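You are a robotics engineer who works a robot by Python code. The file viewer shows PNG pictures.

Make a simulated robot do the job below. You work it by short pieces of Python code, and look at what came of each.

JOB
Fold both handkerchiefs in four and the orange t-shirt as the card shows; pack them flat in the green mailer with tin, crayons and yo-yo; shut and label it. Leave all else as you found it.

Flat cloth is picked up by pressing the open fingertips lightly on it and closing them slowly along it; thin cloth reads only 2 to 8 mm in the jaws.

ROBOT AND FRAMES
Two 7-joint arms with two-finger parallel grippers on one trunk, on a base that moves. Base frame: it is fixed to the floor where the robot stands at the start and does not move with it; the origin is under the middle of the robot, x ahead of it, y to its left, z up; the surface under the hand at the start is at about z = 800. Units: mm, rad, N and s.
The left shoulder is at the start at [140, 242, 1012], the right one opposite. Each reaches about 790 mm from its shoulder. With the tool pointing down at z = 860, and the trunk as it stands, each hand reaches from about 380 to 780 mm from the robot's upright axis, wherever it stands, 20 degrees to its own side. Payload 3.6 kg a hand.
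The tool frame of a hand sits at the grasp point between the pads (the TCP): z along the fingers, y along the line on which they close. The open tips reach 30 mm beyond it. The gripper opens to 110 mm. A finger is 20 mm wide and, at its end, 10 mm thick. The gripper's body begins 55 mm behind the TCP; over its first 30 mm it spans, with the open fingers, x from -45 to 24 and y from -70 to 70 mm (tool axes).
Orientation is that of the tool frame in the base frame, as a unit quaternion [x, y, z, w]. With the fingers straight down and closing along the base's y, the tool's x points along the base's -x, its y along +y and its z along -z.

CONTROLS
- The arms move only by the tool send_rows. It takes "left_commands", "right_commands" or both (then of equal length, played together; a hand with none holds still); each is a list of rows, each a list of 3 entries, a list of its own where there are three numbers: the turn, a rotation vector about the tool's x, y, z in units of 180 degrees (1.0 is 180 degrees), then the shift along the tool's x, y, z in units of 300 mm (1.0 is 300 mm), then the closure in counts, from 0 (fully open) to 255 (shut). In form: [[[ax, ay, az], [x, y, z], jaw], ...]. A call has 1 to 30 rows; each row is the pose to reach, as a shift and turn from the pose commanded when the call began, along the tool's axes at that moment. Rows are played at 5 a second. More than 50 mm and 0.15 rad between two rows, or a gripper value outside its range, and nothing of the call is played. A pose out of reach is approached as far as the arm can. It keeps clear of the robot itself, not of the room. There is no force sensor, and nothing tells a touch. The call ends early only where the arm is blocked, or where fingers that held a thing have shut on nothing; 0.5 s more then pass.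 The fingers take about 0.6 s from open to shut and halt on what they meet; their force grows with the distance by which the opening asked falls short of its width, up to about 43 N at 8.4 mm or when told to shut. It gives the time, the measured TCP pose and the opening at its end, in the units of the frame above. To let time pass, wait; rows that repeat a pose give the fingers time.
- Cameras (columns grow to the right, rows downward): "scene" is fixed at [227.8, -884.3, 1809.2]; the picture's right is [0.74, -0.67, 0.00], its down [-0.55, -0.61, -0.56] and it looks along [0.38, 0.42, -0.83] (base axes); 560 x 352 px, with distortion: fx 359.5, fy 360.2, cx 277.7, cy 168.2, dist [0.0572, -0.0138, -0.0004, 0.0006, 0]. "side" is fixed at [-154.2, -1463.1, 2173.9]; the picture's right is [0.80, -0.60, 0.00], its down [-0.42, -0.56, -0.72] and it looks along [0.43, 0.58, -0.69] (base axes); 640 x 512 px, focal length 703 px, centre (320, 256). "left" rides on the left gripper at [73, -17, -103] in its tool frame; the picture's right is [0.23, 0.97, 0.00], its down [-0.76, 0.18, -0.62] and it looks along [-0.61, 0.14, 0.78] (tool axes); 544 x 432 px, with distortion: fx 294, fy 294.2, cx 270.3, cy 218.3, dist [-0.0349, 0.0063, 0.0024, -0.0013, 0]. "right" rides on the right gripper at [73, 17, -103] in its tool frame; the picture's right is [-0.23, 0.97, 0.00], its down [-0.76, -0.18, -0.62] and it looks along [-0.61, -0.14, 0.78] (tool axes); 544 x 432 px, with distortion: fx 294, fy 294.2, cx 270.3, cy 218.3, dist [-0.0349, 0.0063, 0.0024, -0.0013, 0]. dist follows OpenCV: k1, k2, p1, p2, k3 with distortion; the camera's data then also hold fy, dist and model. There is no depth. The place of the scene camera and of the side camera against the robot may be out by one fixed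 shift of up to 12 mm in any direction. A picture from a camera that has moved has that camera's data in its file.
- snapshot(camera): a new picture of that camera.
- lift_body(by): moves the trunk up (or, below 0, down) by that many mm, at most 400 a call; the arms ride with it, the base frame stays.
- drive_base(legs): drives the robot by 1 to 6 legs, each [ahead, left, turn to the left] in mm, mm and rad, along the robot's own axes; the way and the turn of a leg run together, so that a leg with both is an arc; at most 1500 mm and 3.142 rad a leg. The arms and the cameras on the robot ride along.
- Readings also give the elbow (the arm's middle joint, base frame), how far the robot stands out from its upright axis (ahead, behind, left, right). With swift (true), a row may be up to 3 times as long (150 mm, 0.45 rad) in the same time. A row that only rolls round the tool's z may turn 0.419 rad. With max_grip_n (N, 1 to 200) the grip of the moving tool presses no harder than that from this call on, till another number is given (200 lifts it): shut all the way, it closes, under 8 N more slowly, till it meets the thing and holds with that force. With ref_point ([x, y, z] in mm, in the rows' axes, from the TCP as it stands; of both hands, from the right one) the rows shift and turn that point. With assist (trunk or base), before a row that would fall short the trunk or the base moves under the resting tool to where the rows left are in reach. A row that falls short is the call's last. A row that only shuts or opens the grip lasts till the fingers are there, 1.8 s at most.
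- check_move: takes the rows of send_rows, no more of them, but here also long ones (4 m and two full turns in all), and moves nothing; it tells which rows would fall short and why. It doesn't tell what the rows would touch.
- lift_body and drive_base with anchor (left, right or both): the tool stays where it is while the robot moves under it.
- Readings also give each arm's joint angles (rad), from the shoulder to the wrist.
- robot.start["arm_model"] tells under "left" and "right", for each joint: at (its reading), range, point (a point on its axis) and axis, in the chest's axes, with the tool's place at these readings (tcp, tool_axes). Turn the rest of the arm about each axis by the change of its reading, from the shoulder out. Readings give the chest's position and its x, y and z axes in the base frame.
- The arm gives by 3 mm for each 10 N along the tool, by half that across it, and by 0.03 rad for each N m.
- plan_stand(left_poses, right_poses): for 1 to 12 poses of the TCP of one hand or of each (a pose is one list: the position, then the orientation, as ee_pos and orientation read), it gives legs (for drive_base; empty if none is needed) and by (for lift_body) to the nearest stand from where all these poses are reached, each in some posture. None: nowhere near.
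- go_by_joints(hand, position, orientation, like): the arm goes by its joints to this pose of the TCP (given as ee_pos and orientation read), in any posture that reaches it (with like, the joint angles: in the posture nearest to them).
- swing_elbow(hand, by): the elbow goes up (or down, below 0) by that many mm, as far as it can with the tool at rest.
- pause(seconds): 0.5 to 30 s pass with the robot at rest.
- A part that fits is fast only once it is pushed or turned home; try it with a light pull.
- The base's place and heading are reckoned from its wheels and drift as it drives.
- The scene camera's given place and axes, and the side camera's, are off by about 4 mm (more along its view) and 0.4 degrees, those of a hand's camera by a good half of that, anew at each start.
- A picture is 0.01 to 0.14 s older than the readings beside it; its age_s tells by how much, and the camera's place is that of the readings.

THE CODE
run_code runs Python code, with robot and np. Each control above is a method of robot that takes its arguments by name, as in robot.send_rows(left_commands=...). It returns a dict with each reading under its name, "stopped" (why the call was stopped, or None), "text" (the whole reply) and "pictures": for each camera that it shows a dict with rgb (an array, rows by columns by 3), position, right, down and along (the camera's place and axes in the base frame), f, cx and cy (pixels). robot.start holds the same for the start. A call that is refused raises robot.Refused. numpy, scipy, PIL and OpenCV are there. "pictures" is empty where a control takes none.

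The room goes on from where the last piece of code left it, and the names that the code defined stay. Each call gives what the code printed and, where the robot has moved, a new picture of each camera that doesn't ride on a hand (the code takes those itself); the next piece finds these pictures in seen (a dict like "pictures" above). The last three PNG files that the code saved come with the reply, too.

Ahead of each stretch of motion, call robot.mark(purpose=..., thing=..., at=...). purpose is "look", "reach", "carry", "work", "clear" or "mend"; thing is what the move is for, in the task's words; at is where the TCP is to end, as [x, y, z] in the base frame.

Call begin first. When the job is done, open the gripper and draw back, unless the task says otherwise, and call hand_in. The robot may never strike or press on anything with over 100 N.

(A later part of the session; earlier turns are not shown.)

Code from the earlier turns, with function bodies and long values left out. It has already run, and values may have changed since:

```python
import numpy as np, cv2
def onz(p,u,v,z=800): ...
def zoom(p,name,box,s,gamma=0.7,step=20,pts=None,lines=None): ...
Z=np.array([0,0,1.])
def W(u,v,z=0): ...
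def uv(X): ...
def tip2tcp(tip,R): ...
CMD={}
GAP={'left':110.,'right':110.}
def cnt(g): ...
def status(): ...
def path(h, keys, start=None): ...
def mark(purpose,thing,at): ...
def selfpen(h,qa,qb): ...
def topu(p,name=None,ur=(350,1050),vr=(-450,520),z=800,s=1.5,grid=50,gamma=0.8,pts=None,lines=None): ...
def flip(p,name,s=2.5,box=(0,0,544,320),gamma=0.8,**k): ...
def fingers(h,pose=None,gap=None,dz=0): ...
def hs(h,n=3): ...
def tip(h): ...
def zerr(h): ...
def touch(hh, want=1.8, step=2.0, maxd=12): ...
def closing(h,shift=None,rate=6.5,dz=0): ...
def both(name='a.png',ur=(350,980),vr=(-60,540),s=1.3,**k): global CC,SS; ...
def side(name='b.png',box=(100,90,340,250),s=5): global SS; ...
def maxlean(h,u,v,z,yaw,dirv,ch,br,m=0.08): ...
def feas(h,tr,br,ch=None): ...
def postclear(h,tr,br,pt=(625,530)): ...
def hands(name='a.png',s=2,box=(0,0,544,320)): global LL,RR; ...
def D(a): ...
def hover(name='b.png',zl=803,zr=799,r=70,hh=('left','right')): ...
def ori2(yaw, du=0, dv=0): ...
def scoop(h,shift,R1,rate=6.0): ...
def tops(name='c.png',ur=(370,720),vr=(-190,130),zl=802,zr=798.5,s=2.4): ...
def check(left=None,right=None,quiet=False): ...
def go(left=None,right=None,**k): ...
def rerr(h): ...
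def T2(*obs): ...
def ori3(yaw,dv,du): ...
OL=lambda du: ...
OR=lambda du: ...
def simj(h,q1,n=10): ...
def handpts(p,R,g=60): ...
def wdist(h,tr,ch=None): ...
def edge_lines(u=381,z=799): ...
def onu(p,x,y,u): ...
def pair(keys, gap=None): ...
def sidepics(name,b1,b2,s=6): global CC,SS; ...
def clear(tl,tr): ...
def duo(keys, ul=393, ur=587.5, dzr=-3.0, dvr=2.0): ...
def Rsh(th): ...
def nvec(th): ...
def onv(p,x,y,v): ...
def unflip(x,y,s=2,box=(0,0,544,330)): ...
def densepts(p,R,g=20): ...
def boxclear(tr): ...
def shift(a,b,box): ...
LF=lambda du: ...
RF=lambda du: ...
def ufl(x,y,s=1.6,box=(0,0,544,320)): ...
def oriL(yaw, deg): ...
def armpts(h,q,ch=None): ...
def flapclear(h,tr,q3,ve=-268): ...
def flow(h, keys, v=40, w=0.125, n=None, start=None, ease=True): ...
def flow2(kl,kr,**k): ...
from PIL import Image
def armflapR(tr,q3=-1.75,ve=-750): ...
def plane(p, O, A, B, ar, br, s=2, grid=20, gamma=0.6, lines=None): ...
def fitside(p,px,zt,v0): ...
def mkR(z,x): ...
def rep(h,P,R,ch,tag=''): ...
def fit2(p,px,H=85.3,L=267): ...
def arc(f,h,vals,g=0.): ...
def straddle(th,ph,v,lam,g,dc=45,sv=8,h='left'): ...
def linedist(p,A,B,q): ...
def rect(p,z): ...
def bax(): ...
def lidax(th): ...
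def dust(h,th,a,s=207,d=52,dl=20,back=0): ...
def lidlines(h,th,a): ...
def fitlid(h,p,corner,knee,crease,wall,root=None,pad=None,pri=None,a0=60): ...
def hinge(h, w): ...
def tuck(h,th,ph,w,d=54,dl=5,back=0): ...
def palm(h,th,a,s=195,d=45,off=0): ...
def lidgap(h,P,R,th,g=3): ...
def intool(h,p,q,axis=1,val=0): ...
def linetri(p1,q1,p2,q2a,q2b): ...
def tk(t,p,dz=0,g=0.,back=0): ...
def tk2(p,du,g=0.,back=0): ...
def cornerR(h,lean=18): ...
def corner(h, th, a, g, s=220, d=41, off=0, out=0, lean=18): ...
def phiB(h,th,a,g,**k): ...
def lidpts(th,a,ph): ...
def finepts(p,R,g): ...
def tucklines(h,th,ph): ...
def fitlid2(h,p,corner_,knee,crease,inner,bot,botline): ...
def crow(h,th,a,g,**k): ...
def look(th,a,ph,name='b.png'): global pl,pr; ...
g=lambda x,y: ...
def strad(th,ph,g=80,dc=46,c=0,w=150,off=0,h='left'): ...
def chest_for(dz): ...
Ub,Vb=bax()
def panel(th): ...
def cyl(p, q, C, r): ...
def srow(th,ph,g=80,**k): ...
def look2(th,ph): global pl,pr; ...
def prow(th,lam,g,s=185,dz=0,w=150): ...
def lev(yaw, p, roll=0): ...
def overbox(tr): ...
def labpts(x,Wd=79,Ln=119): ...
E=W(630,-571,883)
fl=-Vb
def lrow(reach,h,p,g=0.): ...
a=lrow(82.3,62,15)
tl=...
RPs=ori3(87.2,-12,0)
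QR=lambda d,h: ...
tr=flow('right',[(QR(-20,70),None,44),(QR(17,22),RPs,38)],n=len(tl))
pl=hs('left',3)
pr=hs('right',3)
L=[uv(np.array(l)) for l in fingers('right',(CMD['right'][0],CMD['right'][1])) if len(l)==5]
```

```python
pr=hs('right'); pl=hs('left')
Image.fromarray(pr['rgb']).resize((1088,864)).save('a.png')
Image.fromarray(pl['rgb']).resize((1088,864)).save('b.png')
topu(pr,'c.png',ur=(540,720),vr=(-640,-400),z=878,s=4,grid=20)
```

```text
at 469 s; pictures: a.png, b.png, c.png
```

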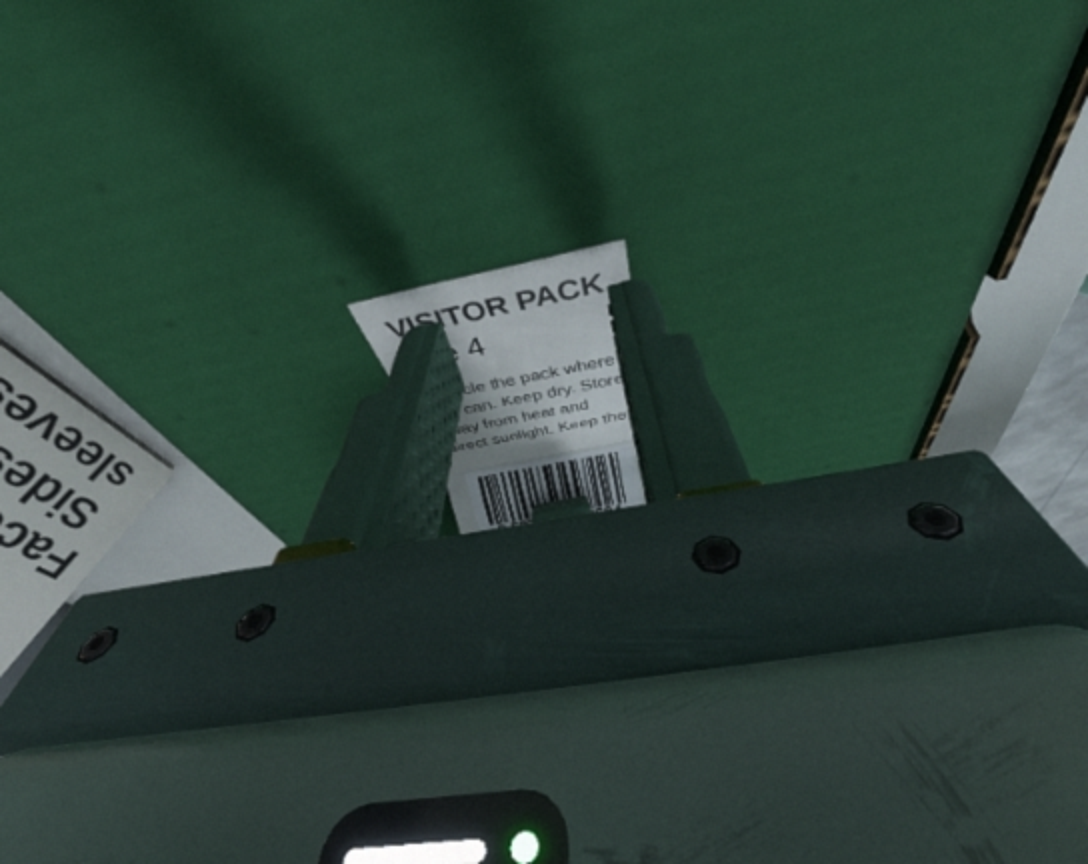

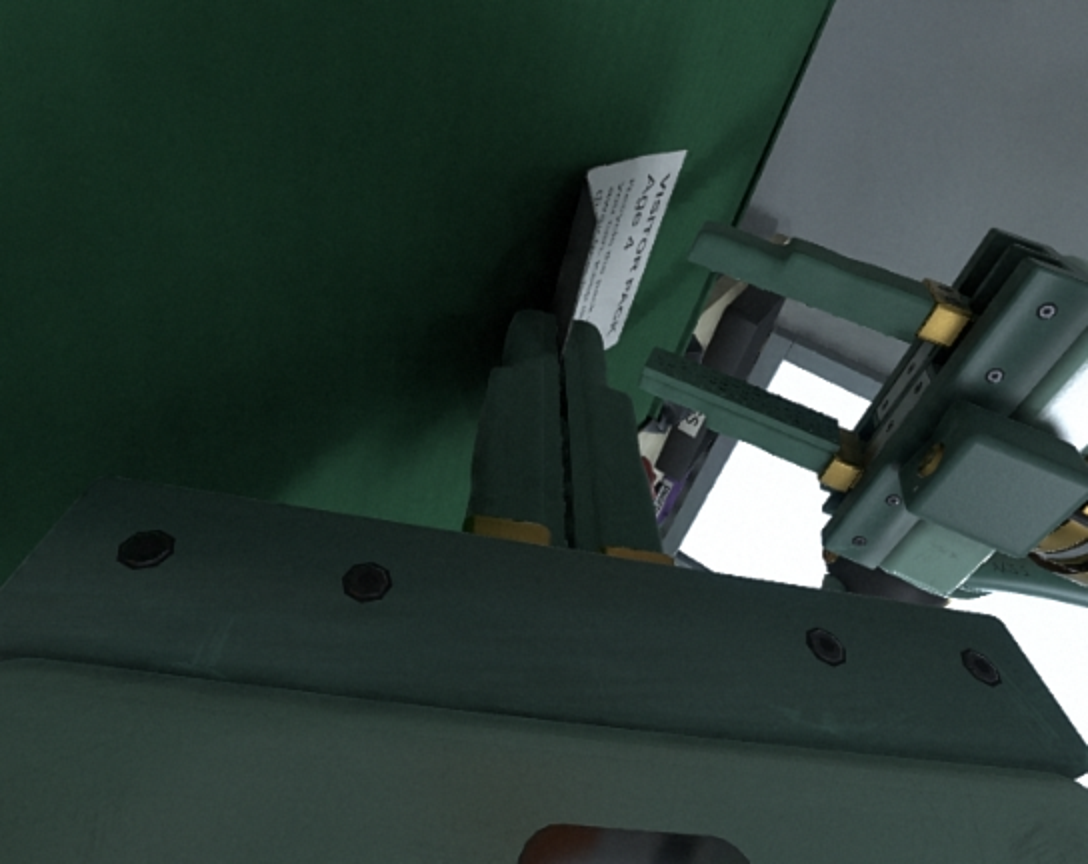

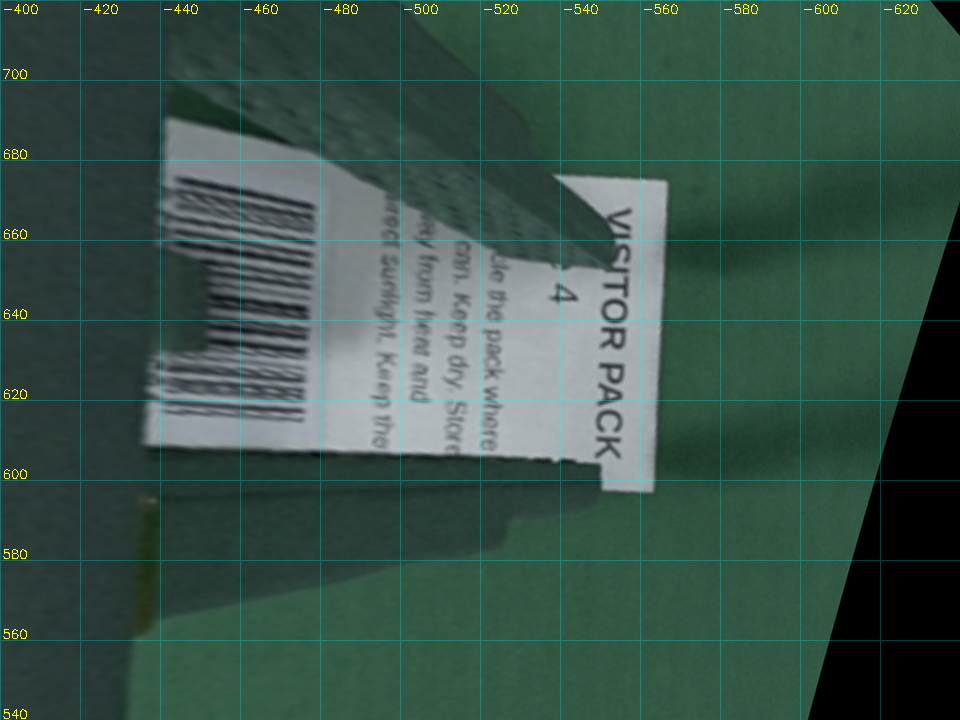

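```python
tgt=W(637,-547,882)
mark('work','label: press its far end onto the lid',tgt)
go(right=flow('right',[(W(635,-548,890),None,None),(tgt,None,None)],v=12))
touch(['right'],want=2.5,step=2.0,maxd=12)
status()
pr=hs('right'); pl=hs('left')
Image.fromarray(pr['rgb']).resize((1088,864)).save('a.png')
Image.fromarray(pl['rgb']).resize((1088,864)).save('b.png')
```

```text
l uv [ 637.  -453.1  914.5] tip [ 635.8 -478.2  898.1] err [ 1.1  0.1 -0.3] 0.003 gap 0.0 q [1.69, 0.14, -1.84, 1.36, -0.9, 0.53, 0.45] el [ 522.8  -43.8 1102.1]
r uv [ 636.5 -552.9  912.8] tip [ 636.5 -546.7  883.4] err [-0.5  0.3  1.5] 0.001 gap 40.0 q [1.42, 0.93, -1.21, 1.77, 2.12, -1.86, -0.13] el [ 415.5 -776.6 1071.9]
base [ 119.5 -300.7] 0.4 chest [ 193.9 -303.5 1136.5] t 469.9 stopped None
{'right': (881.0, 2.4)}
l uv [ 637.  -452.9  914.9] tip [ 635.8 -478.   898.5] err [1.1 0.3 0.1] 0.003 gap 0.0 q [1.7, 0.14, -1.84, 1.36, -0.9, 0.53, 0.45] el [ 523.7  -43.8 1102. ]
r uv [ 636.5 -552.9  912.7] tip [ 636.6 -546.8  883.3] err [-0.5  0.3  2.4] 0.003 gap 40.3 q [1.42, 0.93, -1.21, 1.77, 2.12, -1.86, -0.13] el [ 415.4 -776.6 1070.9]
base [ 119.5 -300.7] 0.4 chest [ 193.9 -303.5 1136.6] t 470.1 stopped None
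at 470 s; pictures: scene, side, a.png, b.png
```

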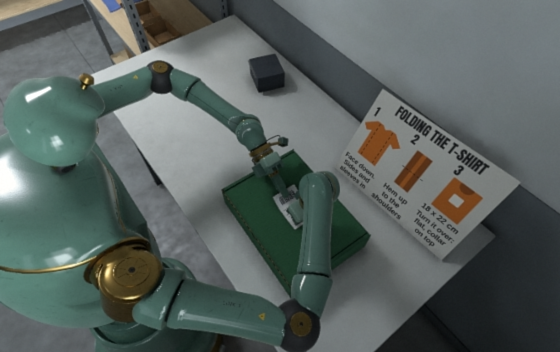

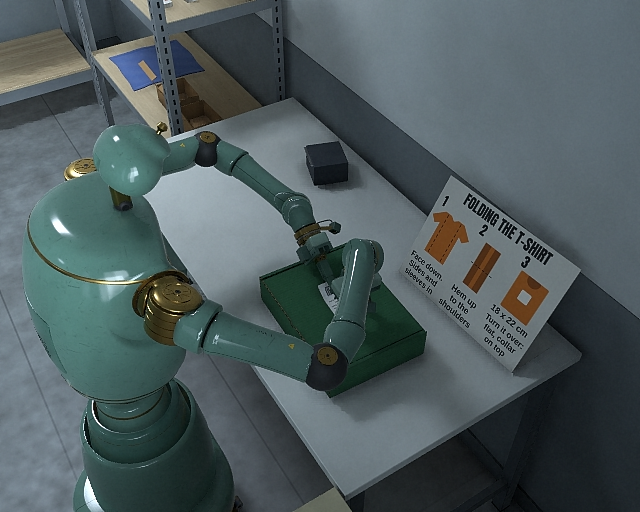

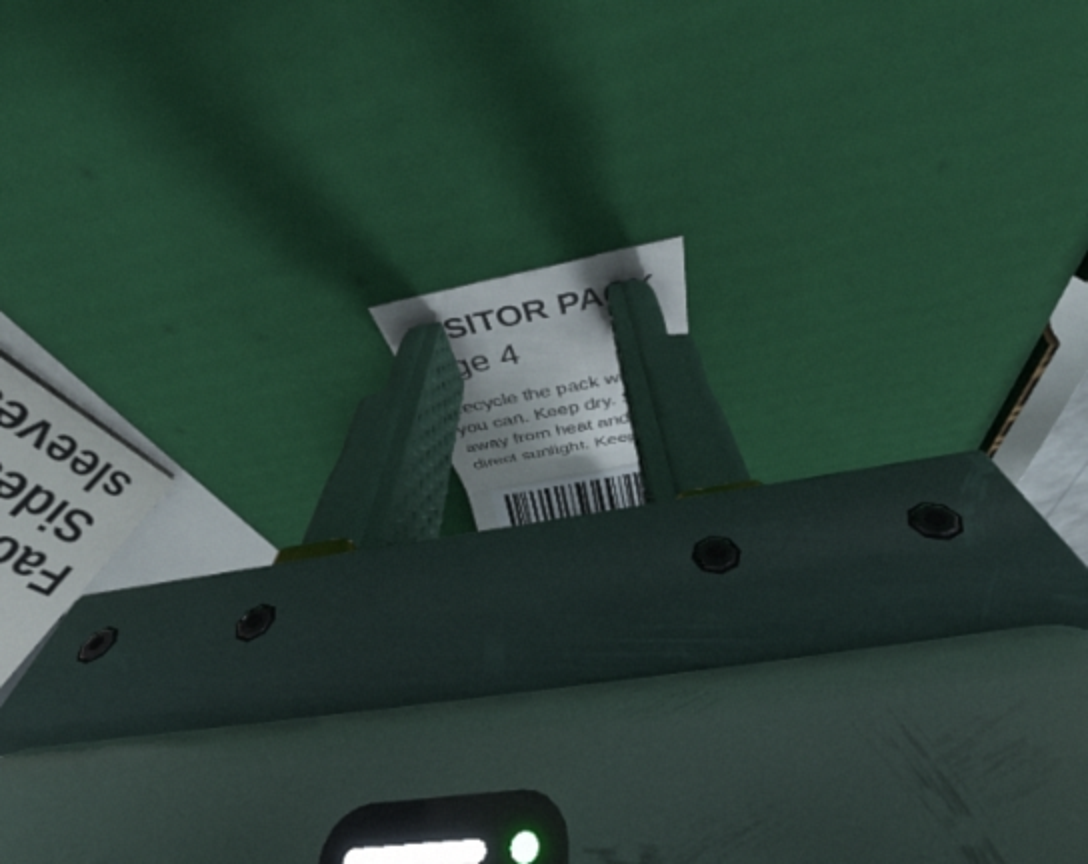

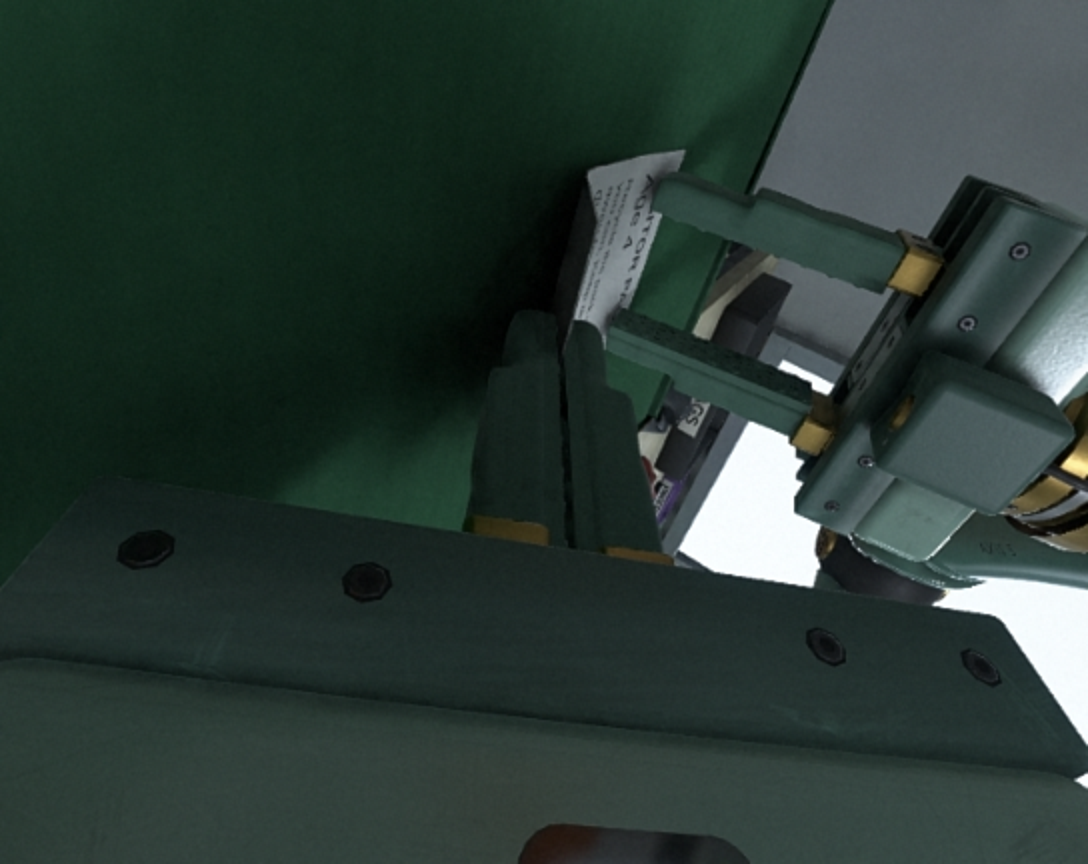

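```python
t0=tip('left'); Rl=CMD['left'][1]; ax=Rl.as_matrix()[:,2]
print(uv(t0), ax)
GAP['left']=13
end=t0+Z*5-ax*45
mark('clear','label: let go of its near end',end)
trl=path('left',[(t0+Z*4,None,15,1),(t0+Z*5-ax*6,None,15,1),(t0+Z*5-ax*22,None,18,1),(end,None,26,1)])
go(left=trl,max_grip_n=200)
pr=hs('right'); pl=hs('left')
Image.fromarray(pr['rgb']).resize((1088,864)).save('a.png')
Image.fromarray(pl['rgb']).resize((1088,864)).save('b.png')
topu(pr,'c.png',ur=(540,720),vr=(-640,-400),z=879,s=4,grid=20)
```

```text
[ 634.7 -478.3  898.5] [-0.1 -0.8 -0.5]
l uv [ 638.5 -414.8  944.6] tip [ 637.3 -439.9  928.2] err [0.7 0.7 0.3] 0.004 gap 26.0 q [1.76, 0.26, -1.84, 1.48, -0.9, 0.56, 0.46] el [ 520.4   -5.8 1123.9]
r uv [ 636.9 -553.1  912.7] tip [ 637.  -546.8  883.4] err [-0.1  0.1  2.4] 0.003 gap 37.2 q [1.42, 0.93, -1.21, 1.77, 2.12, -1.86, -0.13] el [ 415.4 -776.6 1070.9]
base [ 119.5 -300.7] 0.4 chest [ 193.7 -303.4 1136.5] t 471.5 stopped None
at 471 s; pictures: scene, side, a.png, b.png, c.png
```

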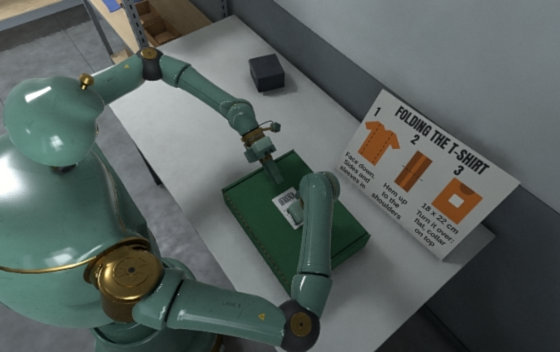

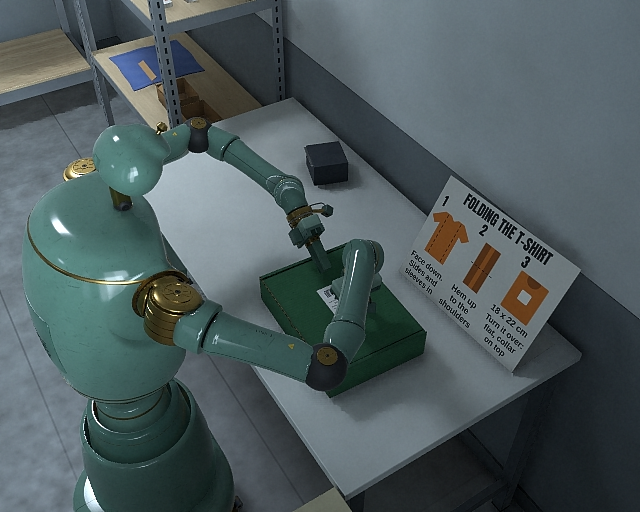

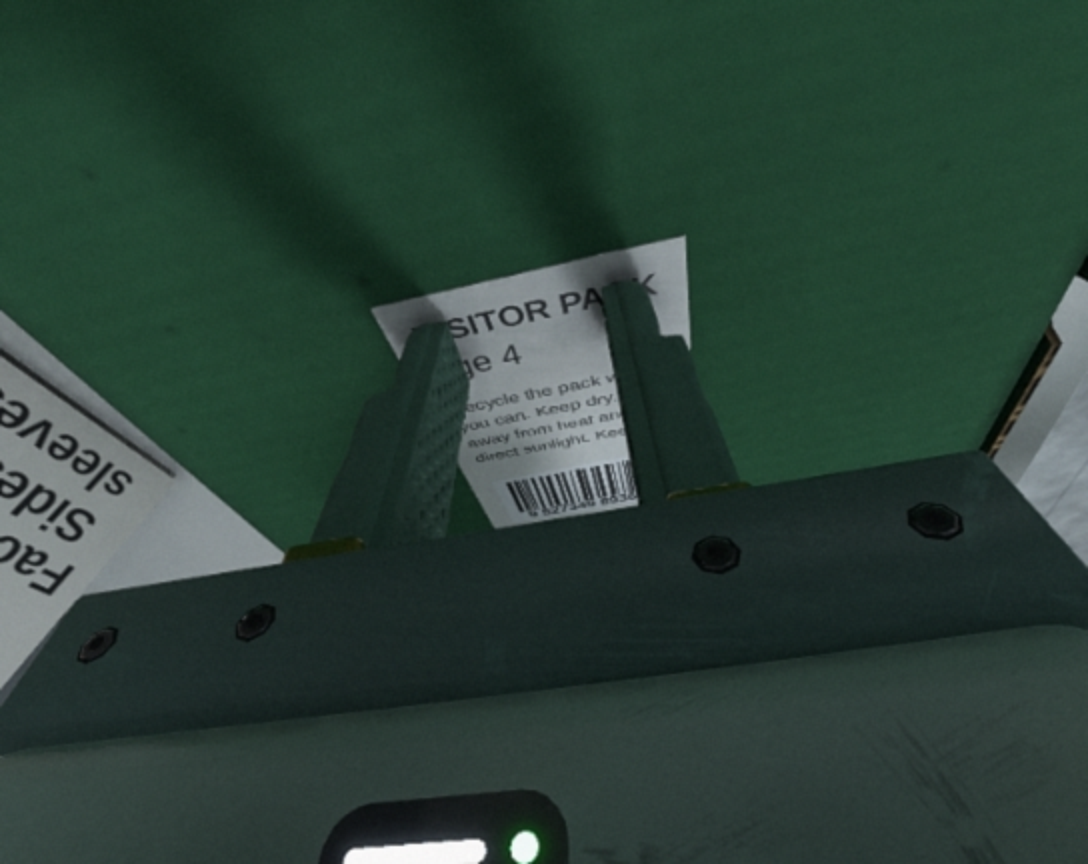

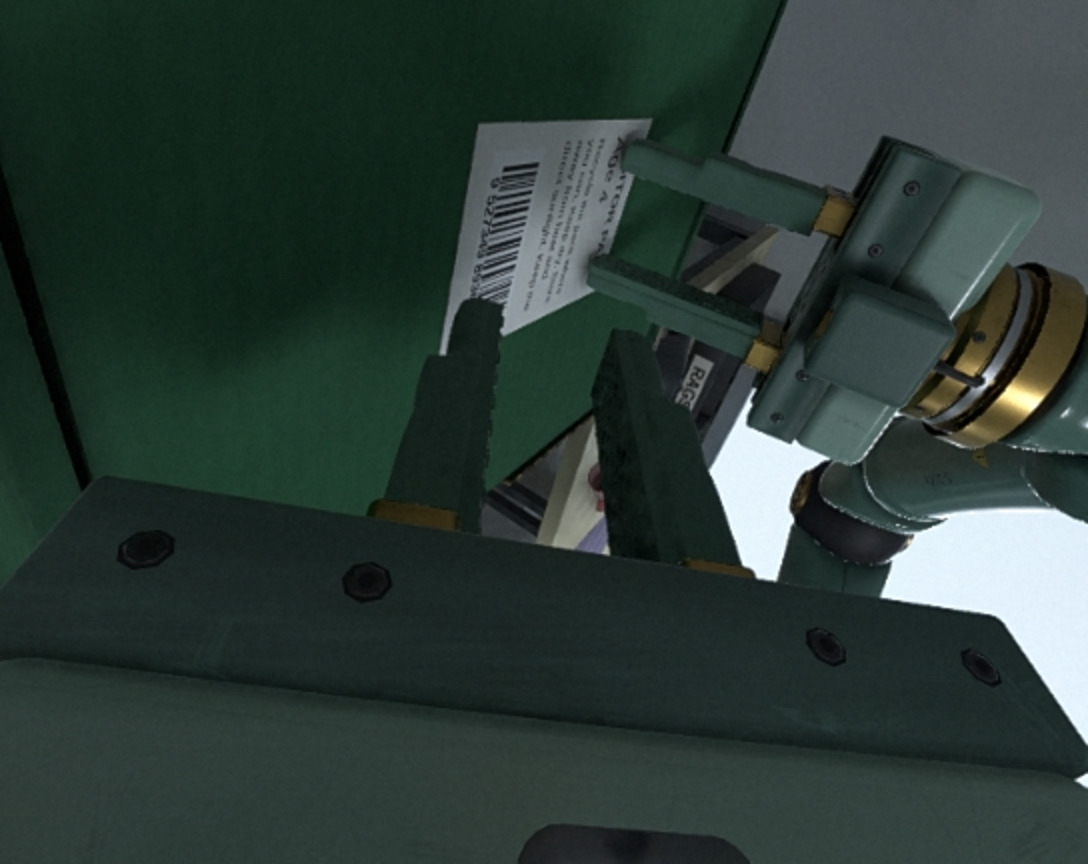

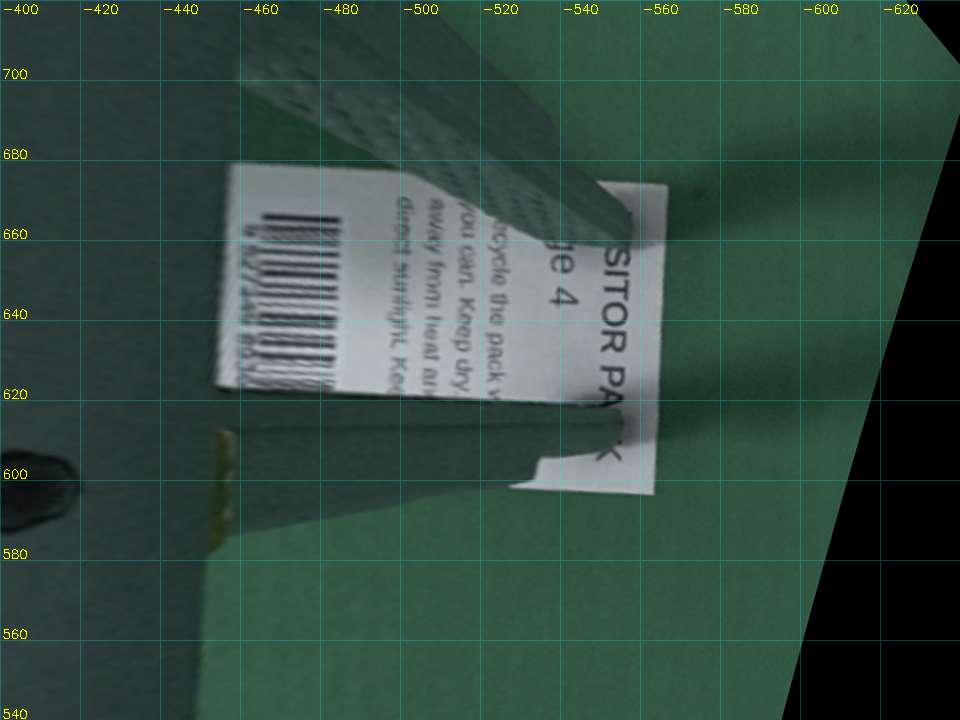

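```python
endl=W(600,-220,1020)
mark('clear','left hand: draw back from the mailer',endl)
trl=flow('left',[(W(630,-380,965),None,60),(endl,None,110)],v=42)
go(left=trl)
tgt=W(639,-507,881)
mark('work','label: press its middle onto the lid',tgt)
trr=path('right',[(W(637.3,-544,891),None,40,1),(W(638,-527,894),None,None,1),(W(639,-509,890),None,None,1),(W(639,-507,884),None,None,1),(W(639,-507,881.5),None,None,1)])
go(right=trr)
touch(['right'],want=2.8,step=2.0,maxd=8)
status()
pr=hs('right'); pl=hs('left')
Image.fromarray(pr['rgb']).resize((1088,864)).save('a.png')
Image.fromarray(pl['rgb']).resize((1088,864)).save('b.png')
```

```text
l uv [ 600.7 -194.6 1035.9] tip [ 599.7 -219.8 1019.6] err [-0.5  0.3 -0.4] 0.006 gap 110.0 q [1.97, 0.95, -1.81, 1.9, -0.88, 0.92, 0.24] el [ 412.3  177.4 1166.2]
r uv [ 636.8 -553.1  912.6] tip [ 637.  -546.9  883.3] err [-0.2  0.1  2.3] 0.005 gap 37.2 q [1.42, 0.93, -1.21, 1.77, 2.12, -1.86, -0.13] el [ 415.6 -777.8 1070. ]
base [ 119.5 -300.8] 0.4 chest [ 193.9 -303.2 1135.2] t 473.3 stopped None
l uv [ 601.6 -194.6 1036.5] tip [ 600.4 -219.8 1020.2] err [0.3 0.3 0.2] 0.004 gap 110.0 q [1.97, 0.95, -1.81, 1.9, -0.88, 0.92, 0.24] el [ 413.2  176.6 1166.8]
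r uv [ 638.9 -512.7  912.6] tip [ 639.1 -506.4  883.3] err [-0.1  0.6  1.8] 0.005 gap 40.3 q [1.44, 0.84, -1.24, 1.77, 2.09, -1.86, -0.03] el [ 435.6 -756.9 1067.8]
base [ 119.5 -300.8] 0.4 chest [ 194.  -303.1 1135.9] t 474.6 stopped None
{'right': (880.5, 2.7)}
l uv [ 601.2 -194.6 1036.6] tip [ 600.  -219.8 1020.3] err [-0.1  0.2  0.3] 0.004 gap 110.0 q [1.97, 0.95, -1.81, 1.9, -0.88, 0.92, 0.24] el [ 413.2  176.6 1166.8]
r uv [ 638.9 -512.6  912.5] tip [ 639.1 -506.4  883.1] err [-0.1  0.7  2.7] 0.008 gap 40.0 q [1.44, 0.84, -1.24, 1.77, 2.09, -1.85, -0.03] el [ 435.6 -756.9 1067.8]
base [ 119.5 -300.8] 0.4 chest [ 193.6 -303.2 1135.9] t 475.0 stopped None
at 475 s; pictures: scene, side, a.png, b.png
```

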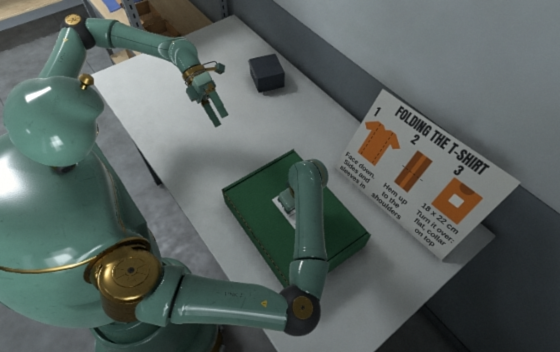

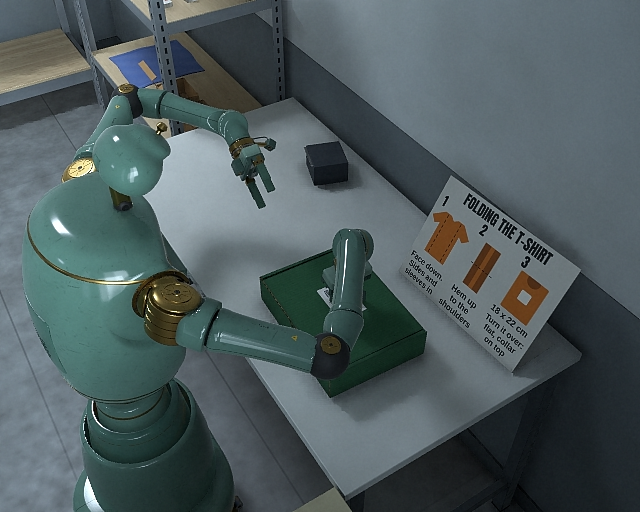

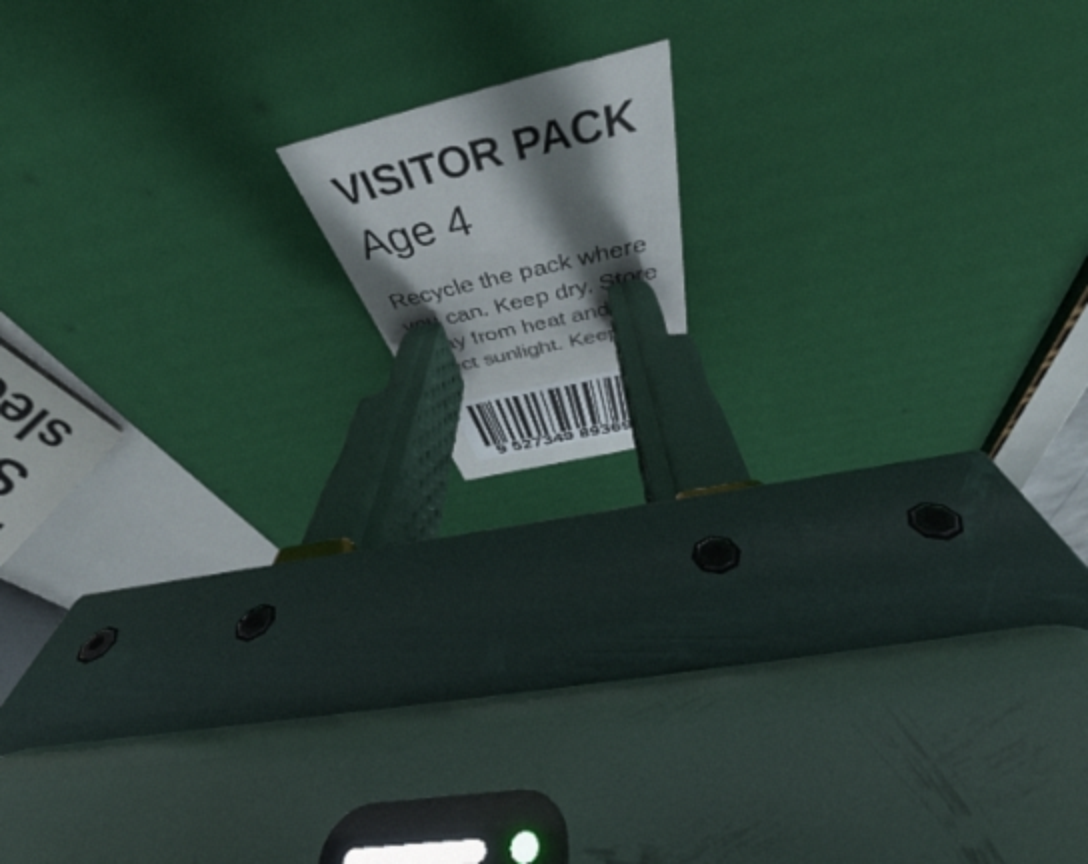

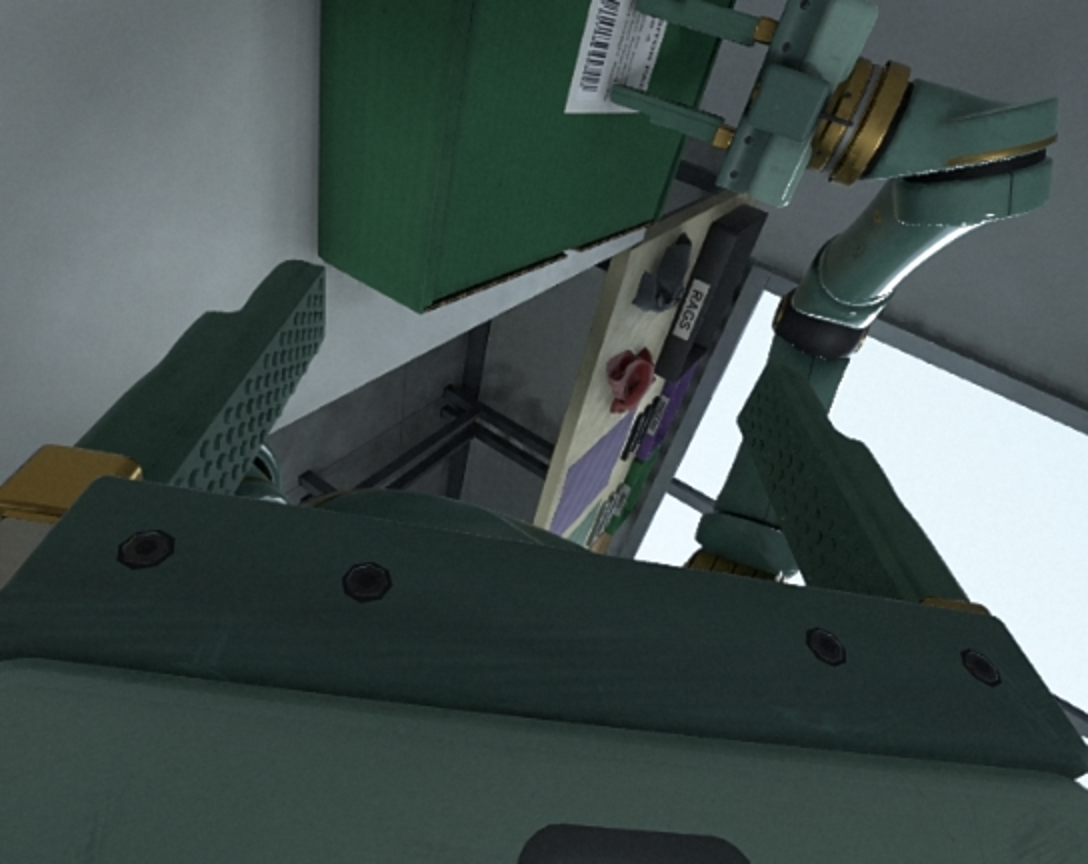

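```python
tgt=W(641,-468,880.3)
mark('work','label: press its near end onto the lid',tgt)
trr=path('right',[(W(639.3,-504,891),None,40,1),(W(640,-487,894),None,None,1),(W(641,-470,890),None,None,1),(W(641,-468,884),None,None,1),(tgt,None,None,1)])
go(right=trr)
touch(['right'],want=2.8,step=2.0,maxd=8)
status()
pr=hs('right'); pl=hs('left')
Image.fromarray(pr['rgb']).resize((1088,864)).save('a.png')
Image.fromarray(pl['rgb']).resize((1088,864)).save('b.png')
topu(pr,'c.png',ur=(540,720),vr=(-640,-400),z=879,s=4,grid=20)
```

```text
l uv [ 600.8 -194.6 1036.7] tip [ 599.7 -219.7 1020.4] err [-0.4  0.3  0.4] 0.004 gap 110.0 q [1.97, 0.95, -1.81, 1.9, -0.88, 0.92, 0.24] el [ 413.2  176.6 1166.8]
r uv [ 640.3 -473.4  912.3] tip [ 640.4 -467.1  883. ] err [-0.7  0.8  2.7] 0.005 gap 40.0 q [1.47, 0.74, -1.27, 1.76, 2.07, -1.85, 0.04] el [ 455.6 -733.2 1066. ]
base [ 119.5 -300.7] 0.4 chest [ 193.1 -303.1 1136. ] t 476.3 stopped None
l uv [ 600.8 -194.6 1036.7] tip [ 599.7 -219.7 1020.4] err [-0.4  0.3  0.4] 0.004 gap 110.0 q [1.97, 0.95, -1.81, 1.9, -0.88, 0.92, 0.24] el [ 413.2  176.6 1166.8]
r uv [ 640.3 -473.4  912.3] tip [ 640.4 -467.1  883. ] err [-0.7  0.8  2.7] 0.005 gap 40.0 q [1.47, 0.74, -1.27, 1.76, 2.07, -1.85, 0.04] el [ 455.6 -733.2 1066. ]
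base [ 119.5 -300.7] 0.4 chest [ 193.1 -303.1 1136. ] t 476.3 stopped None
at 476 s; pictures: scene, side, a.png, b.png, c.png
```

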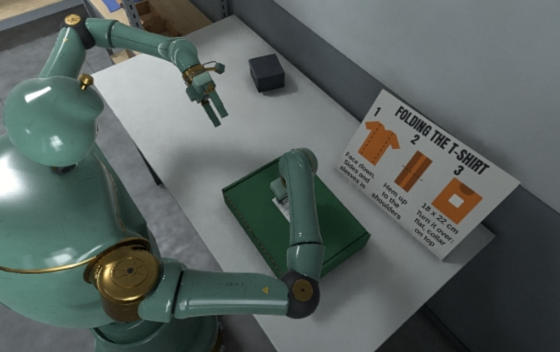

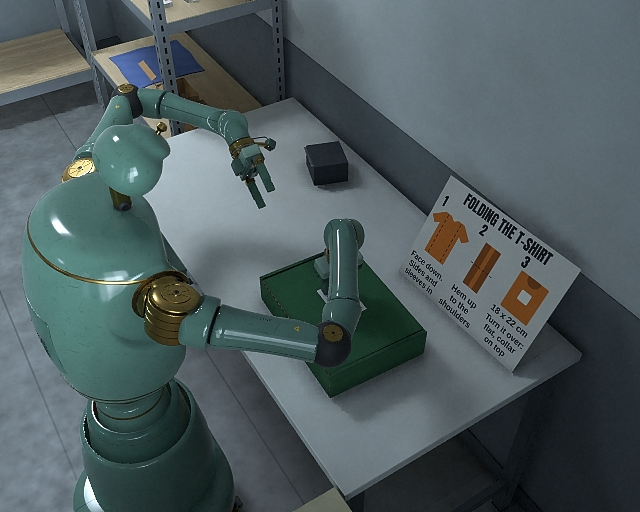

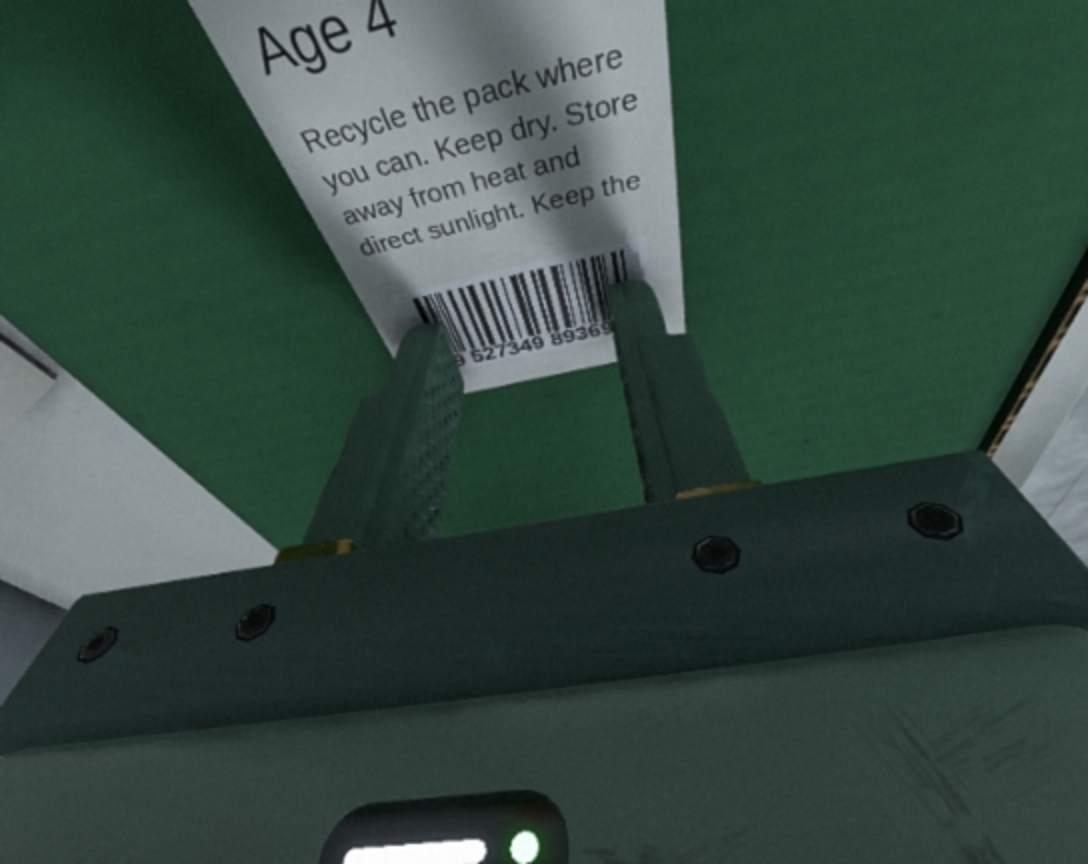

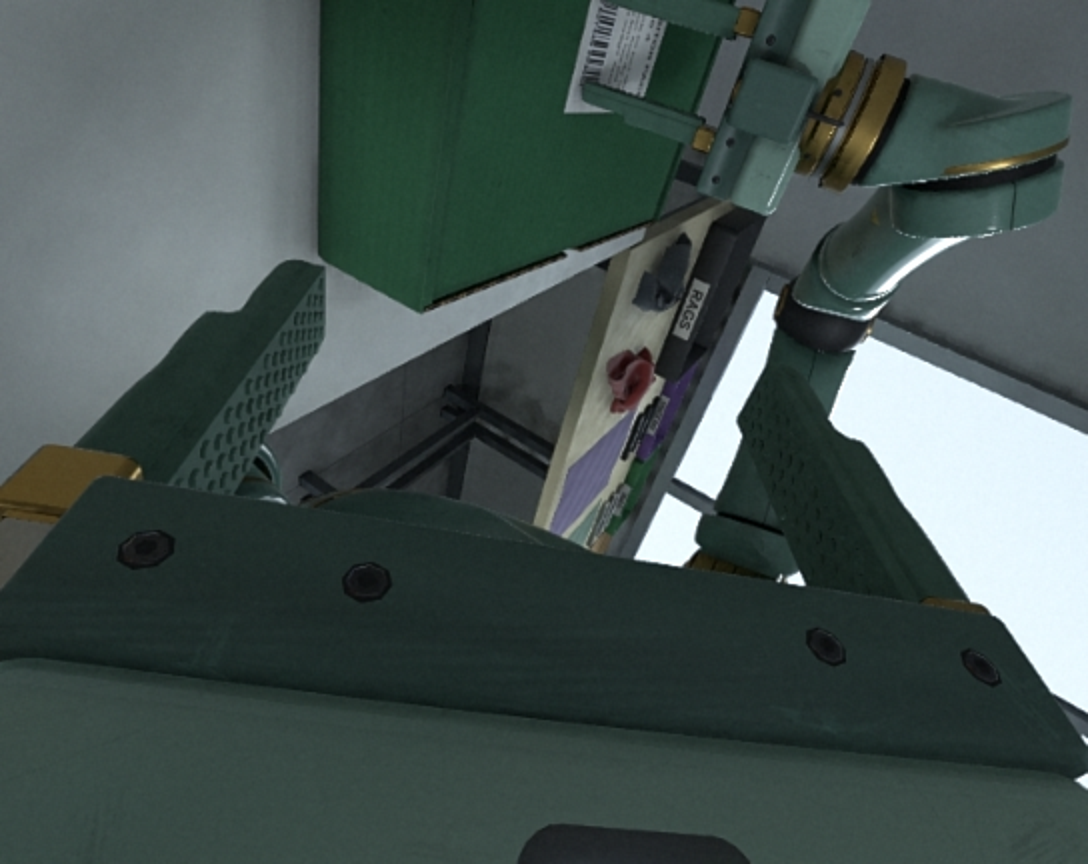

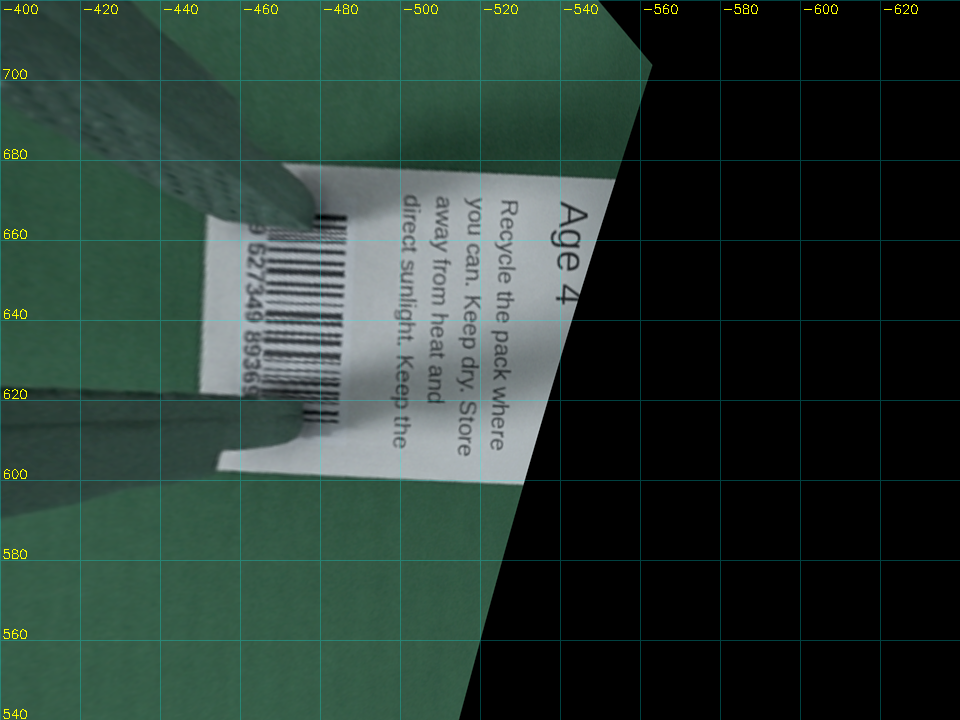

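```python
endr=W(580,-640,1040)
mark('clear','right hand: draw back from the labelled mailer',endr)
trr=flow('right',[(W(640,-470,905),None,44),(W(620,-530,975),None,90),(endr,None,110)],v=40)
go(right=trr)
pr=hs('right'); pl=hs('left')
Image.fromarray(pr['rgb']).resize((1088,864)).save('b.png')
topu(pr,'c.png',ur=(460,800),vr=(-720,-300),z=879,s=2.5,grid=20)
sidepics('a.png',(195,90,415,320),(235,170,455,410),s=4)
```

```text
l uv [ 601.5 -194.6 1036.2] tip [ 600.4 -219.8 1019.9] err [ 0.2  0.2 -0.1] 0.006 gap 110.0 q [1.97, 0.95, -1.81, 1.9, -0.88, 0.92, 0.24] el [ 413.2  176.6 1166.8]
r uv [ 579.4 -645.4 1070.2] tip [ 579.3 -639.2 1040.8] err [-0.6  0.9  0.9] 0.003 gap 110.0 q [1.84, 1.21, -1.25, 1.84, 2.69, -2.26, 0.01] el [ 350.2 -826.4 1150.9]
base [ 119.5 -300.7] 0.4 chest [ 194.2 -303.2 1136. ] t 478.3 stopped None
at 478 s; pictures: scene, side, b.png, c.png, a.png
```

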